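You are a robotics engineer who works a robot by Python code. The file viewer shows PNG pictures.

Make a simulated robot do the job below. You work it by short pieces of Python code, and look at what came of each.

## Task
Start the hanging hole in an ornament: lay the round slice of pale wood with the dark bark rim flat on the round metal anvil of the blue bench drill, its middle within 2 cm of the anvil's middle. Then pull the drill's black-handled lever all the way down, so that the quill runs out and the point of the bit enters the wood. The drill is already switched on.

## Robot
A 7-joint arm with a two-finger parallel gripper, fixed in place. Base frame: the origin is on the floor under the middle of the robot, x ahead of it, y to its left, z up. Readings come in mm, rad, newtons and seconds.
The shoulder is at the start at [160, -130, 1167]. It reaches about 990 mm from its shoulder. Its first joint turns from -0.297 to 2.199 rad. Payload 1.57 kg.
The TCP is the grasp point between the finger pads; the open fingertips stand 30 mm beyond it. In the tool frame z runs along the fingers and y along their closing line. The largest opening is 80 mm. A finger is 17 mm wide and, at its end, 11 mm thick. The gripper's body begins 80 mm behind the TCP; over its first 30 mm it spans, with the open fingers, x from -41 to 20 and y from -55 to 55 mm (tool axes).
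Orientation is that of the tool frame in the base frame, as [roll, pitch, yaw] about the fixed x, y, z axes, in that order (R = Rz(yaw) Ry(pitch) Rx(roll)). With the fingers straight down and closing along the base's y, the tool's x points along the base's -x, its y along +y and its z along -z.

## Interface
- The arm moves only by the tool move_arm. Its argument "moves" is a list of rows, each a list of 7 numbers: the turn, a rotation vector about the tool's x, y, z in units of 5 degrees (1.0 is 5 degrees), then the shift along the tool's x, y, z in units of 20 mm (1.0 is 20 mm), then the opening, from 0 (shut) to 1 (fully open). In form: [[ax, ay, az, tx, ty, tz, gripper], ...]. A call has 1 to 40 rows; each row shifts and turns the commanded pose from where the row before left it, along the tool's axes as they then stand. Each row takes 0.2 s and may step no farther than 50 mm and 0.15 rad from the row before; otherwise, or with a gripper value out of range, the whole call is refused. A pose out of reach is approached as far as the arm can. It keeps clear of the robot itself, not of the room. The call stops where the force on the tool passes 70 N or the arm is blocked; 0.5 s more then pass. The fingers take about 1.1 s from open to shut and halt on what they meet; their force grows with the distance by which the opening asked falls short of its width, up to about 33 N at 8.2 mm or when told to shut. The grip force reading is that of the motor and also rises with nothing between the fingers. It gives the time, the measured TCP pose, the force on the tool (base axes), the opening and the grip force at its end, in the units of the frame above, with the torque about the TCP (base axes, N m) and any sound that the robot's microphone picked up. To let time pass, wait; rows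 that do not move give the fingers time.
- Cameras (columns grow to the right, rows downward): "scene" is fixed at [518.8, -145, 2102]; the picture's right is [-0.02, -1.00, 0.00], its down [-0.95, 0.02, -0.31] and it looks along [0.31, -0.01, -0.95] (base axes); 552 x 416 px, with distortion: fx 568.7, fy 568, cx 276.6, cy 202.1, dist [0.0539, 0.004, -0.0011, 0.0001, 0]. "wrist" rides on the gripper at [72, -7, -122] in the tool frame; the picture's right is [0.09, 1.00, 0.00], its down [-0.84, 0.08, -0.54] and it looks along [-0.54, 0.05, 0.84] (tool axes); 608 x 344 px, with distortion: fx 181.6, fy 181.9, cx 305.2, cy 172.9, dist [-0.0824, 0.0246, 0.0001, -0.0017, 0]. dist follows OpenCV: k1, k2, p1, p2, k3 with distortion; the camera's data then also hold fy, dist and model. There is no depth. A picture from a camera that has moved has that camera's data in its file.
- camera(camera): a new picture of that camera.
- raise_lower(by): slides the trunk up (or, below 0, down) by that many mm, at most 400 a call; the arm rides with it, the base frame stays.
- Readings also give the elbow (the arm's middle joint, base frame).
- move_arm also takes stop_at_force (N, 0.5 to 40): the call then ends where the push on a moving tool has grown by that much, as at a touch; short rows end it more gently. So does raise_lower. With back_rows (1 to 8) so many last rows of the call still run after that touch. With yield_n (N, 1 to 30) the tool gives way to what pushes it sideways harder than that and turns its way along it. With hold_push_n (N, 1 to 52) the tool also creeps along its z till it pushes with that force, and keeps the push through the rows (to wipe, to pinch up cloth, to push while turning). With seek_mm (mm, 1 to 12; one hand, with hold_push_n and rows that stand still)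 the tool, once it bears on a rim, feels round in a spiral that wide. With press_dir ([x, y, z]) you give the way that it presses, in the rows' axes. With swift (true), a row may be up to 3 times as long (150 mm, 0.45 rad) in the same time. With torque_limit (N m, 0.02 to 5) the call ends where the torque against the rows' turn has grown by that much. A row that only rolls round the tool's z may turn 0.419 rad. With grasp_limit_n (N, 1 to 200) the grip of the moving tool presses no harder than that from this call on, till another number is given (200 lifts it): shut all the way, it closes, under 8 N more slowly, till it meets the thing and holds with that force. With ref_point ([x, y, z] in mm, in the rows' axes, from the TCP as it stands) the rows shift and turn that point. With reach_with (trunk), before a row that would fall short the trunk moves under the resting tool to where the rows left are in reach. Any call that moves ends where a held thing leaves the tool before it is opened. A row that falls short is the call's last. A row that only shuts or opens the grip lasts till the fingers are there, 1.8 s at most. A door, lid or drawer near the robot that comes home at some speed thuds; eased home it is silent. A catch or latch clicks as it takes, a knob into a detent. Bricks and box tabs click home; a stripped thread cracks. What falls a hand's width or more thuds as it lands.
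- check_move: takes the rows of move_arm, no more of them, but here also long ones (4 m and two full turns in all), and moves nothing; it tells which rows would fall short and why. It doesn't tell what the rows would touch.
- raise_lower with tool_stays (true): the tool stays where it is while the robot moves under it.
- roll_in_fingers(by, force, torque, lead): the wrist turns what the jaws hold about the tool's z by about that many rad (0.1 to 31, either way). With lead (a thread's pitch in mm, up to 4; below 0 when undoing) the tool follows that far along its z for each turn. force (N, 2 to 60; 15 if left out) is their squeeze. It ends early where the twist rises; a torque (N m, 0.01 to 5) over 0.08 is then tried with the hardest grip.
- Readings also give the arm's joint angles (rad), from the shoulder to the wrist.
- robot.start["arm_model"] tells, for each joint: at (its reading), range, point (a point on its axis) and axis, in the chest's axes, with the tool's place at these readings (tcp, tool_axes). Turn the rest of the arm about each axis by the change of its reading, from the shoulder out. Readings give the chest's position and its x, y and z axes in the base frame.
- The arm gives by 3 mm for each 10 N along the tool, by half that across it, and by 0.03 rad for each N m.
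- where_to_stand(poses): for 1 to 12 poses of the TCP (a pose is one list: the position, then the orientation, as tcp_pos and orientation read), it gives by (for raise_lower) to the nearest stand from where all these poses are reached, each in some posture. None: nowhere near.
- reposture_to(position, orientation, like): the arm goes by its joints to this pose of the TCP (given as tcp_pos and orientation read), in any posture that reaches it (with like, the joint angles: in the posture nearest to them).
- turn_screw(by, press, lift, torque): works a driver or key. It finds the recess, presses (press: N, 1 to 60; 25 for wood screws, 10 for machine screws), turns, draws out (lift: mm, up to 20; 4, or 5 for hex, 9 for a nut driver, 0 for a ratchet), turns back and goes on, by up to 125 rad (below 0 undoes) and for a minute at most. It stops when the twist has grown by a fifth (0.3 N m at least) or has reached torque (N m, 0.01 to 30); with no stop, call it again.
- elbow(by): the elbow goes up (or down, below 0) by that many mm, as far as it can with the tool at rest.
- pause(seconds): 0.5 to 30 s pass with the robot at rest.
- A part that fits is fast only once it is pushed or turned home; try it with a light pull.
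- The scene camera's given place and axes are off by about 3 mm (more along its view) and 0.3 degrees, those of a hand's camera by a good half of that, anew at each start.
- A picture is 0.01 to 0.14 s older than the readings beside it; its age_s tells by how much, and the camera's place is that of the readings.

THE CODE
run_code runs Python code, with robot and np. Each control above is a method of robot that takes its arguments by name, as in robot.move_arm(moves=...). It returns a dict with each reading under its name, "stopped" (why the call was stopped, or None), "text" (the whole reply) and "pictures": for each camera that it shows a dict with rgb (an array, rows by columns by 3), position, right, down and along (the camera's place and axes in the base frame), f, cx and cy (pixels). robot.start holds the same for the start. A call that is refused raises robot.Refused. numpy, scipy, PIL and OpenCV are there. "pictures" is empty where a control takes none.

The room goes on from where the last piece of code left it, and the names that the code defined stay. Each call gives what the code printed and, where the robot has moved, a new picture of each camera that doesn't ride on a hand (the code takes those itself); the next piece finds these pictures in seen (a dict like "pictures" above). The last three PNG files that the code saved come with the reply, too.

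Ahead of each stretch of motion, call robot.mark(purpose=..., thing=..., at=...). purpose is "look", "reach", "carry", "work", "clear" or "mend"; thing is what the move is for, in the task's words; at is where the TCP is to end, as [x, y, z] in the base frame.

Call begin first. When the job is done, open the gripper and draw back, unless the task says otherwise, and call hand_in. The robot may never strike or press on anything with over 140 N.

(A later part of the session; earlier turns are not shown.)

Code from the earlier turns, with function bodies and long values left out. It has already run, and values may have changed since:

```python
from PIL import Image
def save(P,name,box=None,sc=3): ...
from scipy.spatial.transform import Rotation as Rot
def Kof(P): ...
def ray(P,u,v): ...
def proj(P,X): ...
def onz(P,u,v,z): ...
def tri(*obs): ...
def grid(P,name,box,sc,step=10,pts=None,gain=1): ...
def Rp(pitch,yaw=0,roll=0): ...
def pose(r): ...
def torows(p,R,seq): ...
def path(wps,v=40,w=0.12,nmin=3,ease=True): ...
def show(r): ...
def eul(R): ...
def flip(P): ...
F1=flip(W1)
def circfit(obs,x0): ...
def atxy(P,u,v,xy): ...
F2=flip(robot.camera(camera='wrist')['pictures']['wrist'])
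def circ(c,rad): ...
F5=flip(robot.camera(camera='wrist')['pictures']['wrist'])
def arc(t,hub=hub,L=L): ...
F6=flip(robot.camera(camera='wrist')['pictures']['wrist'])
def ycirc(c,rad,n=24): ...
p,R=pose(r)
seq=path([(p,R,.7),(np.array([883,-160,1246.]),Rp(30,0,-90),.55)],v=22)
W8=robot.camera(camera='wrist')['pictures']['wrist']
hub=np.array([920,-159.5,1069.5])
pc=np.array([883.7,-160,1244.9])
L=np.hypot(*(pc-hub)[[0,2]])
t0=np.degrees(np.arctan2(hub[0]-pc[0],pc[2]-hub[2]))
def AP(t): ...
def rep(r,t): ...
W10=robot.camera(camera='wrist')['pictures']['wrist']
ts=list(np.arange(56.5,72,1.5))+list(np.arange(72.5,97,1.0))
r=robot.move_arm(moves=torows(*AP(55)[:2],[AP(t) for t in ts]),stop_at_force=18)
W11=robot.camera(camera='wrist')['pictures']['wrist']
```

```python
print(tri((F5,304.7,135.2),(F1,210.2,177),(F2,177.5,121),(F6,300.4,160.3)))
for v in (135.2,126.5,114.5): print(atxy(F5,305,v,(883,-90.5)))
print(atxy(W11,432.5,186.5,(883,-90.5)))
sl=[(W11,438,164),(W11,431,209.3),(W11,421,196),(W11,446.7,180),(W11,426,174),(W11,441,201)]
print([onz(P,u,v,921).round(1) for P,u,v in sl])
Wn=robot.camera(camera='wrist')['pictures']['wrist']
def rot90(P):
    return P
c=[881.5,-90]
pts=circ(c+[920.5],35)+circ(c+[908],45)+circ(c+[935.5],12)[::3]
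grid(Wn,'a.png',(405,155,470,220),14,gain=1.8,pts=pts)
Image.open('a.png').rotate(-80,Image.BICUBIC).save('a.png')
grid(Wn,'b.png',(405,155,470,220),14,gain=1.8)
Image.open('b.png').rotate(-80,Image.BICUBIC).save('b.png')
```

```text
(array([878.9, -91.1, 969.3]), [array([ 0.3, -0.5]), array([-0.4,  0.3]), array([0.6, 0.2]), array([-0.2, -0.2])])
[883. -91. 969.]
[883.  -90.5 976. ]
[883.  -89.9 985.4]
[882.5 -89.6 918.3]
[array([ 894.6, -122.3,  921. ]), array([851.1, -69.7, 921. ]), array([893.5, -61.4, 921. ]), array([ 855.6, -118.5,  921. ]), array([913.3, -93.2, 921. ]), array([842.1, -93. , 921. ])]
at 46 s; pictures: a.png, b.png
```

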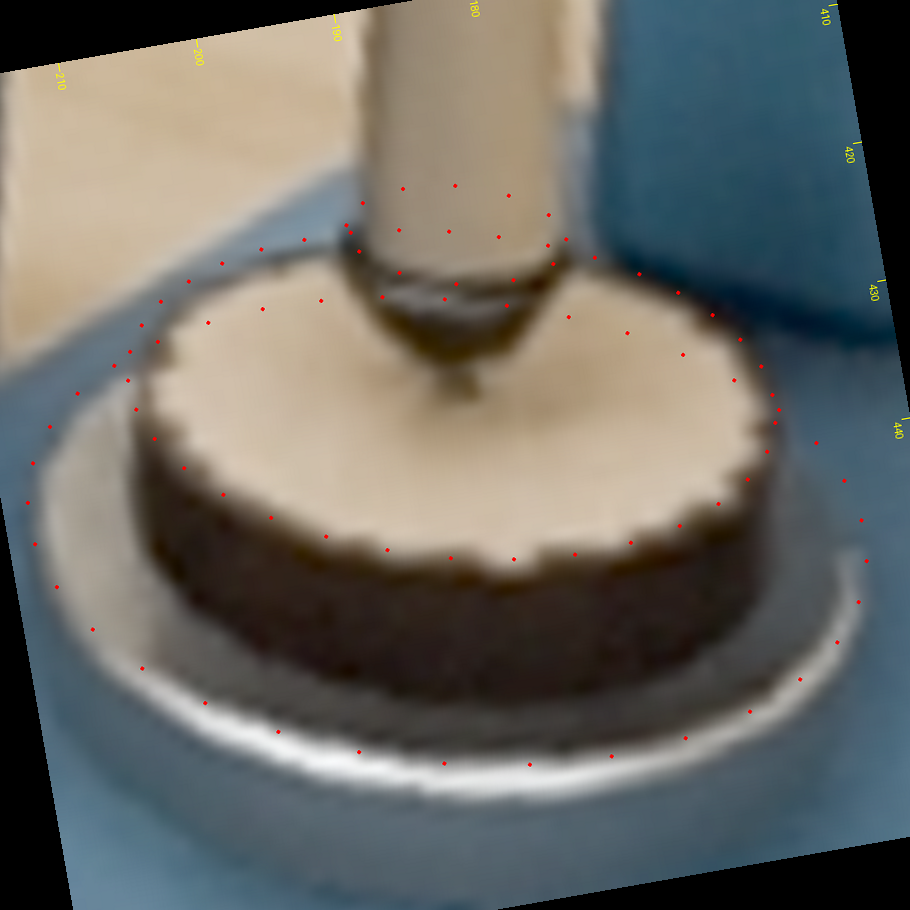

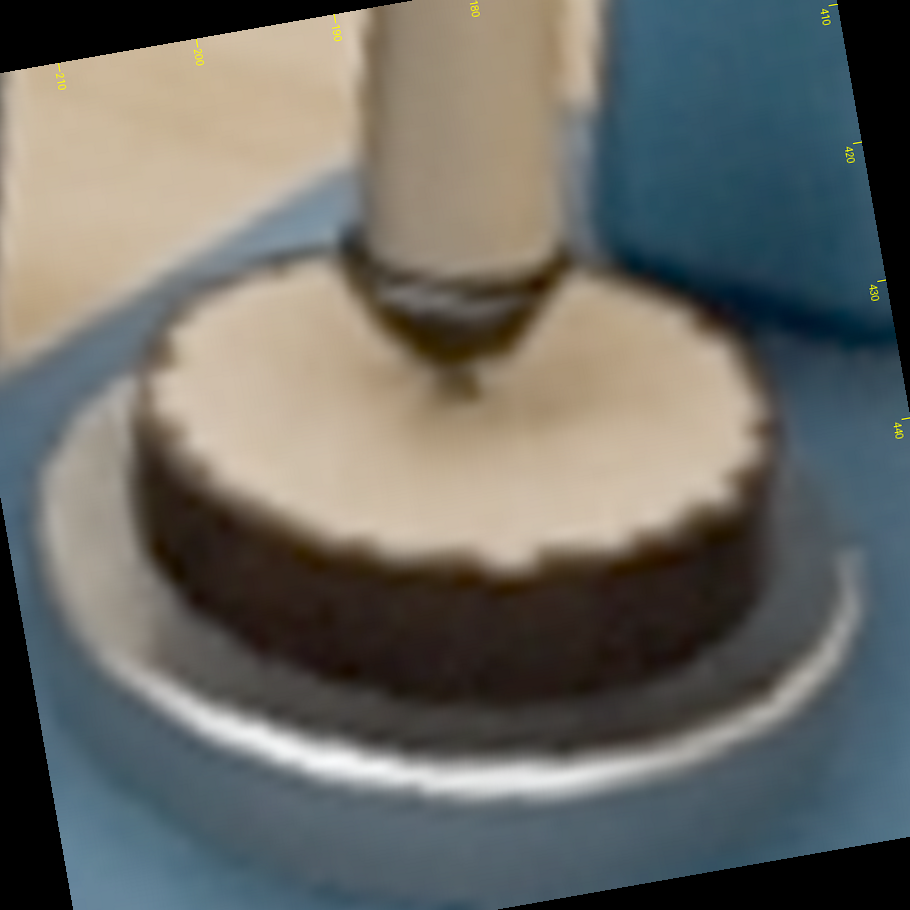

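```python
p,R=pose(r)
a=np.radians(84.5); tang=np.array([-np.cos(a),0,-np.sin(a)])
robot.mark(purpose='work',thing="drill's black-handled lever",at=[float(x) for x in (p+5*tang).round()])
seq=[(p+tang*d,R,0) for d in (1.5,3,4.2,5,5,5,5,5,5)]
r=robot.move_arm(moves=torows(p,R,seq)); print(r['text']); rep(r,None)
W12=robot.camera(camera='wrist')['pictures']['wrist']
grid(W12,'a.png',(405,155,470,220),14,gain=1.8,pts=pts)
Image.open('a.png').rotate(-80,Image.BICUBIC).save('a.png')
```

```text
t: 48.0
tcp_pos: [739.1, -160.6, 1088.6]
orientation: [-1.293, -0.001, -1.576]
contact_force: [-1.2, -3.3, 16.1]
mean force: [-1.0, -3.04, 16.47]
moment: [0.04, -0.15, 0.04]
grip_width: 19.7
grip_force: 33.0
joint angles: [0.0, 0.908, -0.084, 2.278, -0.03, -1.892, -1.503]
elbow: [499.3, -134.5, 1385.9]
joints allow a turn about the tool's z of: [5.76, -1.745]
trunk travel left (down, up): [-743.0, 47.0]
chest position: [158.4, -0.3, 1166.9]
chest axes: [[1.0, 0.0, 0.0], [0.0, 1.0, -0.0001], [0.0, 0.0001, 1.0]]
cmd None angle 84.0 radius 181.9 Frad 2.9 Fresist 15.9 []
at 48 s; pictures: scene, a.png
```

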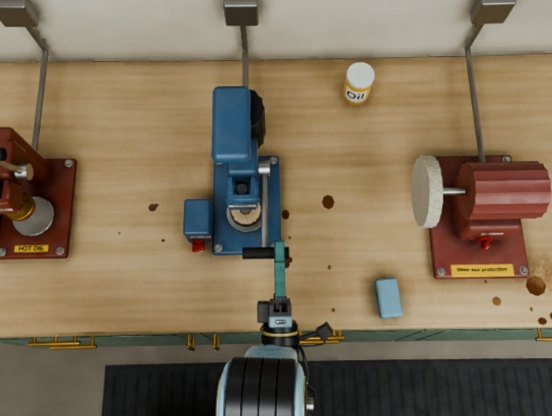

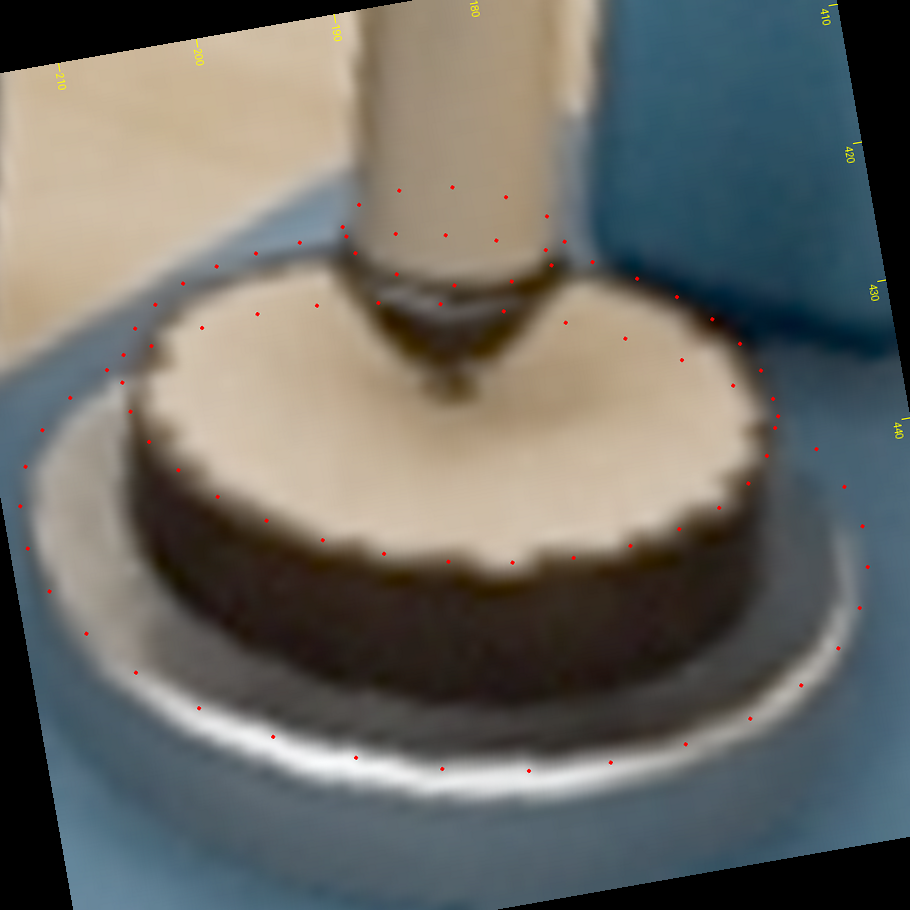

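```python
pcmd,Rcmd=seq[-1][:2]
def turned(p,R,deg):
    M=Rot.from_euler('y',-deg,degrees=True).as_matrix(); return hub+M@(p-hub),M@R,0
pe,Re=p.copy(),R.copy()
seq=[turned(pe,Re,d) for d in (0,-1,-2,-2.5,-2.5,-2.5,-2.5)]
robot.mark(purpose='work',thing="drill's black-handled lever",at=[float(x) for x in seq[-1][0].round()])
r=robot.move_arm(moves=torows(pcmd,Rcmd,seq)); print(r['text']); rep(r,None)
def tq(r):
    F=np.array(r.get('mean force',r['contact_force'])); return (np.cross(pose(r)[0]-hub,F)+r['moment'])[1]
print('torque on hand about hub (+ = lever pushes up)',tq(r))
```

```text
t: 49.8
tcp_pos: [741.4, -159.6, 1097.8]
orientation: [-1.348, 0.0, -1.572]
contact_force: [0.9, -3.3, 3.5]
mean force: [0.59, -3.33, 3.82]
moment: [0.04, -0.26, 0.06]
grip_width: 19.9
grip_force: 33.0
joint angles: [-0.003, 0.846, -0.093, 2.307, -0.038, -1.806, -1.501]
elbow: [484.9, -131.1, 1402.7]
joints allow a turn about the tool's z of: [5.76, -1.745]
trunk travel left (down, up): [-743.0, 47.0]
chest position: [158.9, -0.5, 1166.8]
chest axes: [[1.0, 0.0, -0.0005], [0.0, 1.0, 0.0], [0.0005, 0.0, 1.0]]
cmd None angle 81.0 radius 180.8 Frad -0.3 Fresist 3.6 []
torque on hand about hub (+ = lever pushes up) 698.6890000000001
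at 50 s; pictures: scene
```

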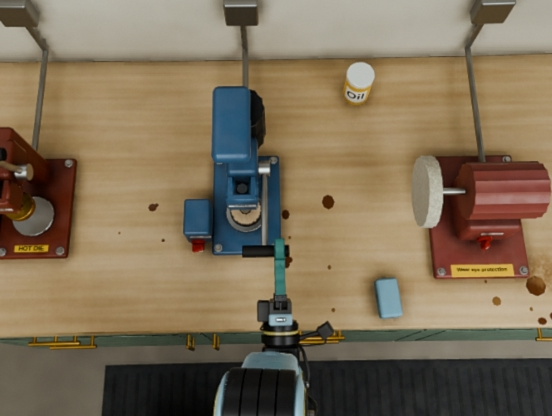

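```python
pcmd,Rcmd=seq[-1][:2]
d=pcmd-hub; tnow=np.degrees(np.arctan2(-d[0],d[2])); print(tnow)
ts=[78,73,66,59,52,45,38,31,25,20,16.5,14.5,13.3,12.7]
seq=[turned(pcmd,Rcmd,t-tnow) for t in ts]
for i,(q,Q,g) in enumerate(seq):
    u=(q-hub)*[1,0,1]; u/=np.linalg.norm(u); seq[i]=(q-u*0.8*(i+1)/len(seq),Q,g)
robot.mark(purpose='work',thing="drill's black-handled lever",at=[float(x) for x in seq[-1][0].round()])
r=robot.move_arm(moves=torows(pcmd,Rcmd,seq)); print(r['text']); rep(r,None)
W13=robot.camera(camera='wrist')['pictures']['wrist']
grid(W13,'a.png',(220,90,400,260),5,gain=1.5,pts=ycirc([883,-179,1246],10))
```

```text
81.26103127432806
t: 53.2
tcp_pos: [881.8, -161.1, 1244.7]
orientation: [-2.542, -0.002, -1.569]
contact_force: [-6.5, -6.2, 2.8]
moment: [0.05, -0.3, 0.0]
grip_width: 19.8
grip_force: 32.7
joint angles: [0.307, 0.569, 0.419, 1.311, -0.332, 0.716, -1.401]
elbow: [400.8, -190.1, 1487.7]
joints allow a turn about the tool's z of: [4.887, -1.92]
trunk travel left (down, up): [-743.0, 47.0]
chest position: [158.4, -0.7, 1166.8]
chest axes: [[1.0, -0.0001, -0.0001], [0.0001, 1.0, 0.0001], [0.0001, -0.0001, 1.0]]
cmd None angle 12.3 radius 179.3 Frad 4.1 Fresist -5.8 []
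at 53 s; pictures: scene, a.png
```

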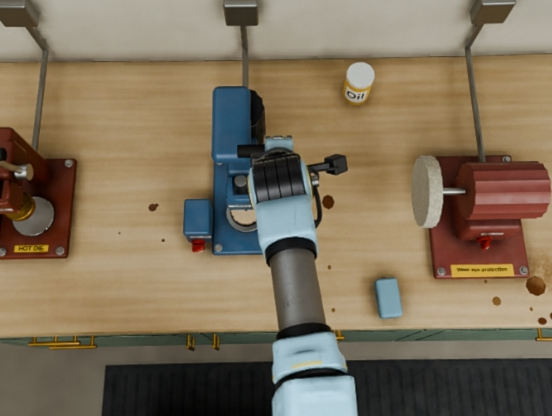

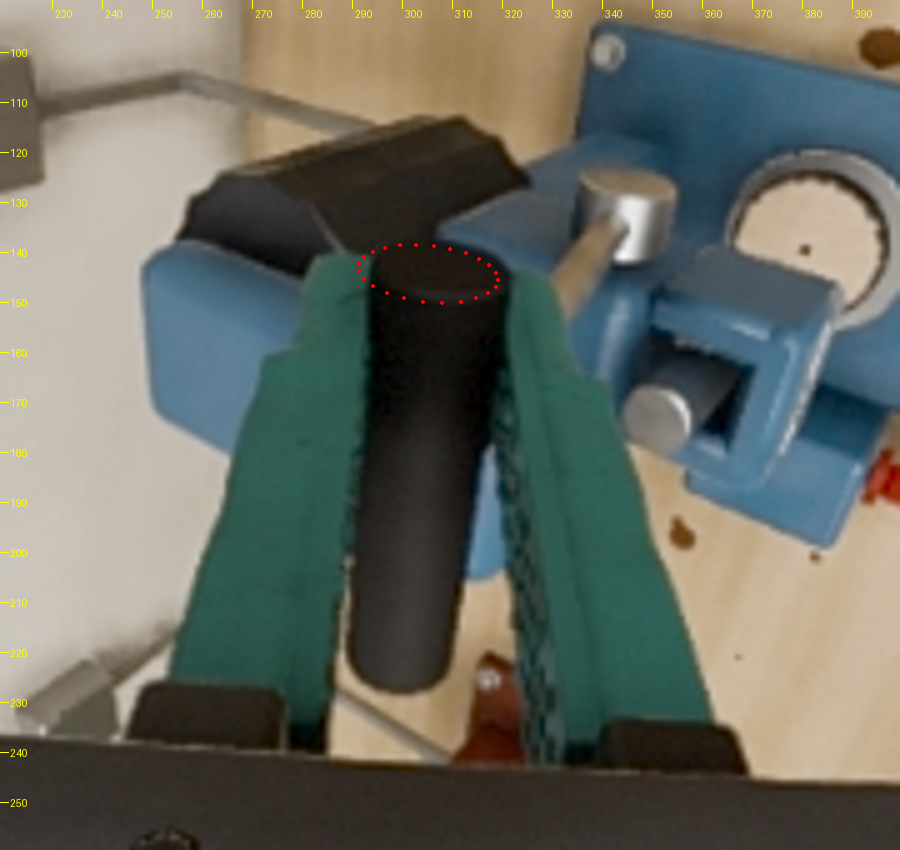

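```python
p,R=pose(r)
end=p-R[:,2]*110+np.array([-60,0,0])
robot.mark(purpose='clear',thing="drill's black-handled lever",at=[float(x) for x in end.round()])
seq=[(p,R,.6)]+path([(p,R,.7),(p-R[:,2]*65,R,1),(end,R,1)],v=32)
r=robot.move_arm(moves=torows(p,R,seq)); print(r['text'])
W14=robot.camera(camera='wrist')['pictures']['wrist']
grid(W14,'a.png',(0,0,608,344),2,step=50,gain=1.3)
u,v=proj(W14,[883,-90,920])[0].astype(int)
grid(W14,'b.png',(u-45,v-45,u+45,v+45),9,gain=1.3)
```

```text
t: 56.8
tcp_pos: [761.1, -157.8, 1336.5]
orientation: [-2.549, -0.003, -1.563]
contact_force: [0.9, -0.6, -0.6]
moment: [-0.04, 0.0, 0.03]
grip_width: 79.5
grip_force: 0.1
joint angles: [0.487, 0.223, 0.518, 1.567, -0.141, 0.789, -1.524]
elbow: [274.9, -170.0, 1550.4]
joints allow a turn about the tool's z of: [4.712, -2.094]
trunk travel left (down, up): [-742.0, 48.0]
chest position: [158.9, -0.4, 1166.7]
chest axes: [[1.0, 0.0, -0.0005], [0.0, 1.0, -0.0001], [0.0005, 0.0001, 1.0]]
at 57 s; pictures: scene, a.png, b.png
```

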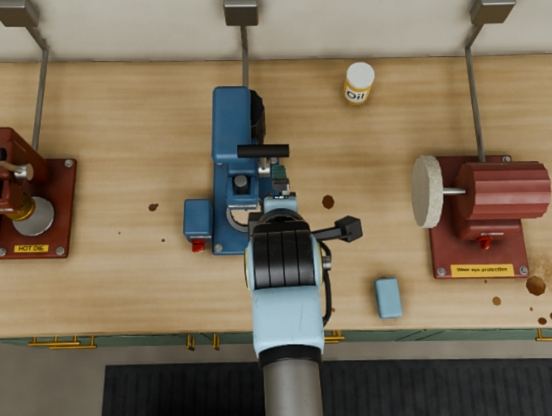

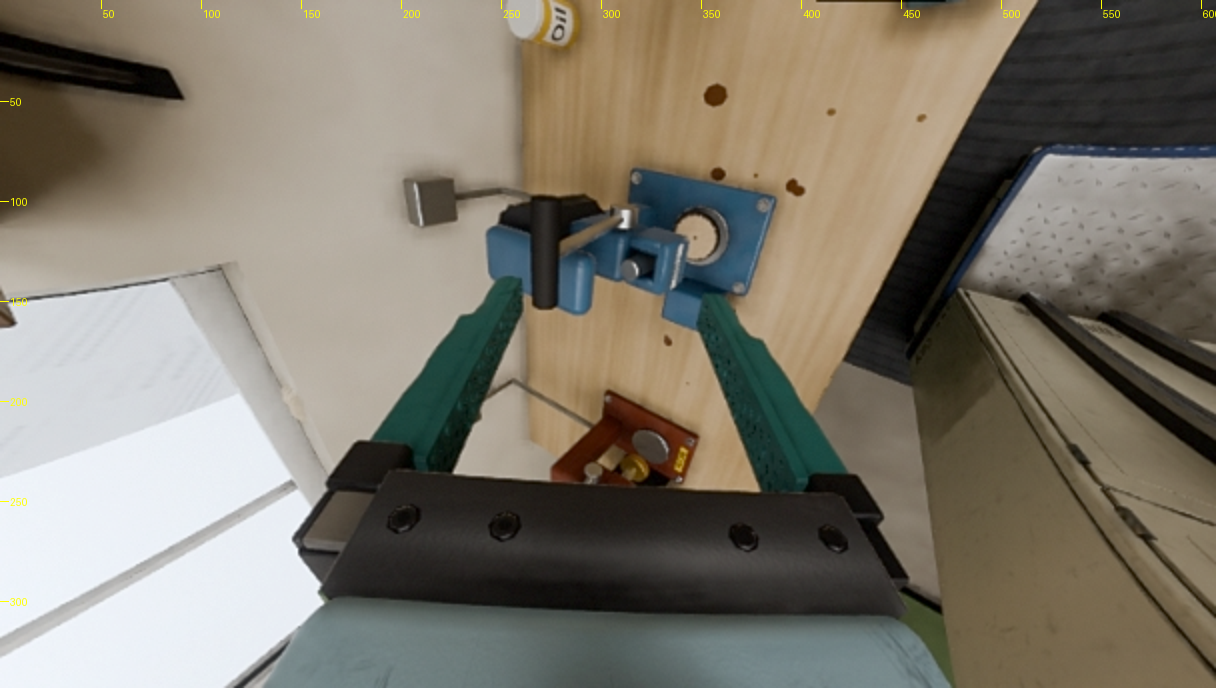

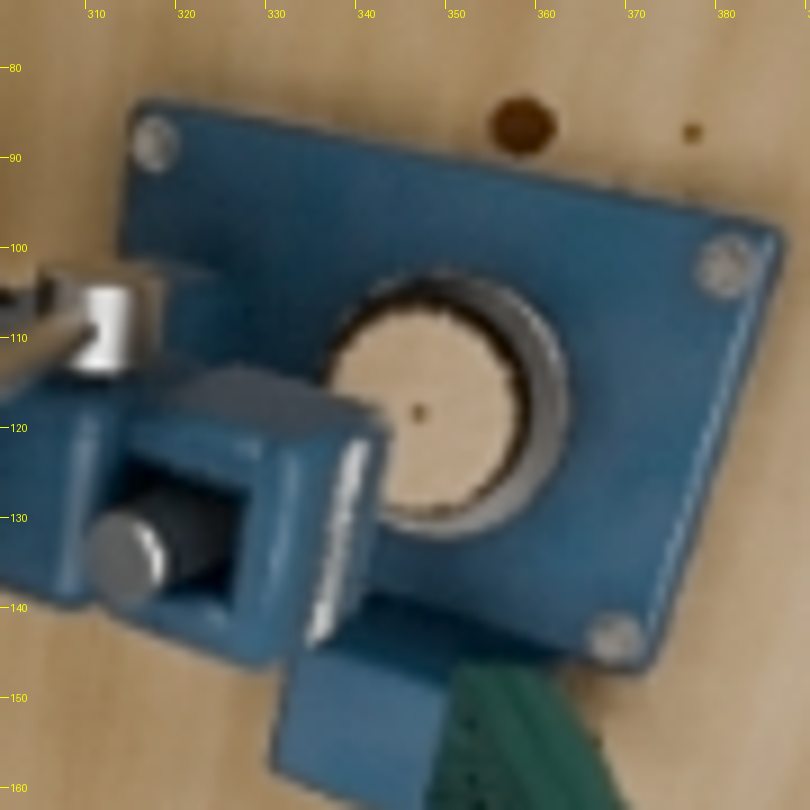

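Request:
hand_in()

```text
Handed in.
```

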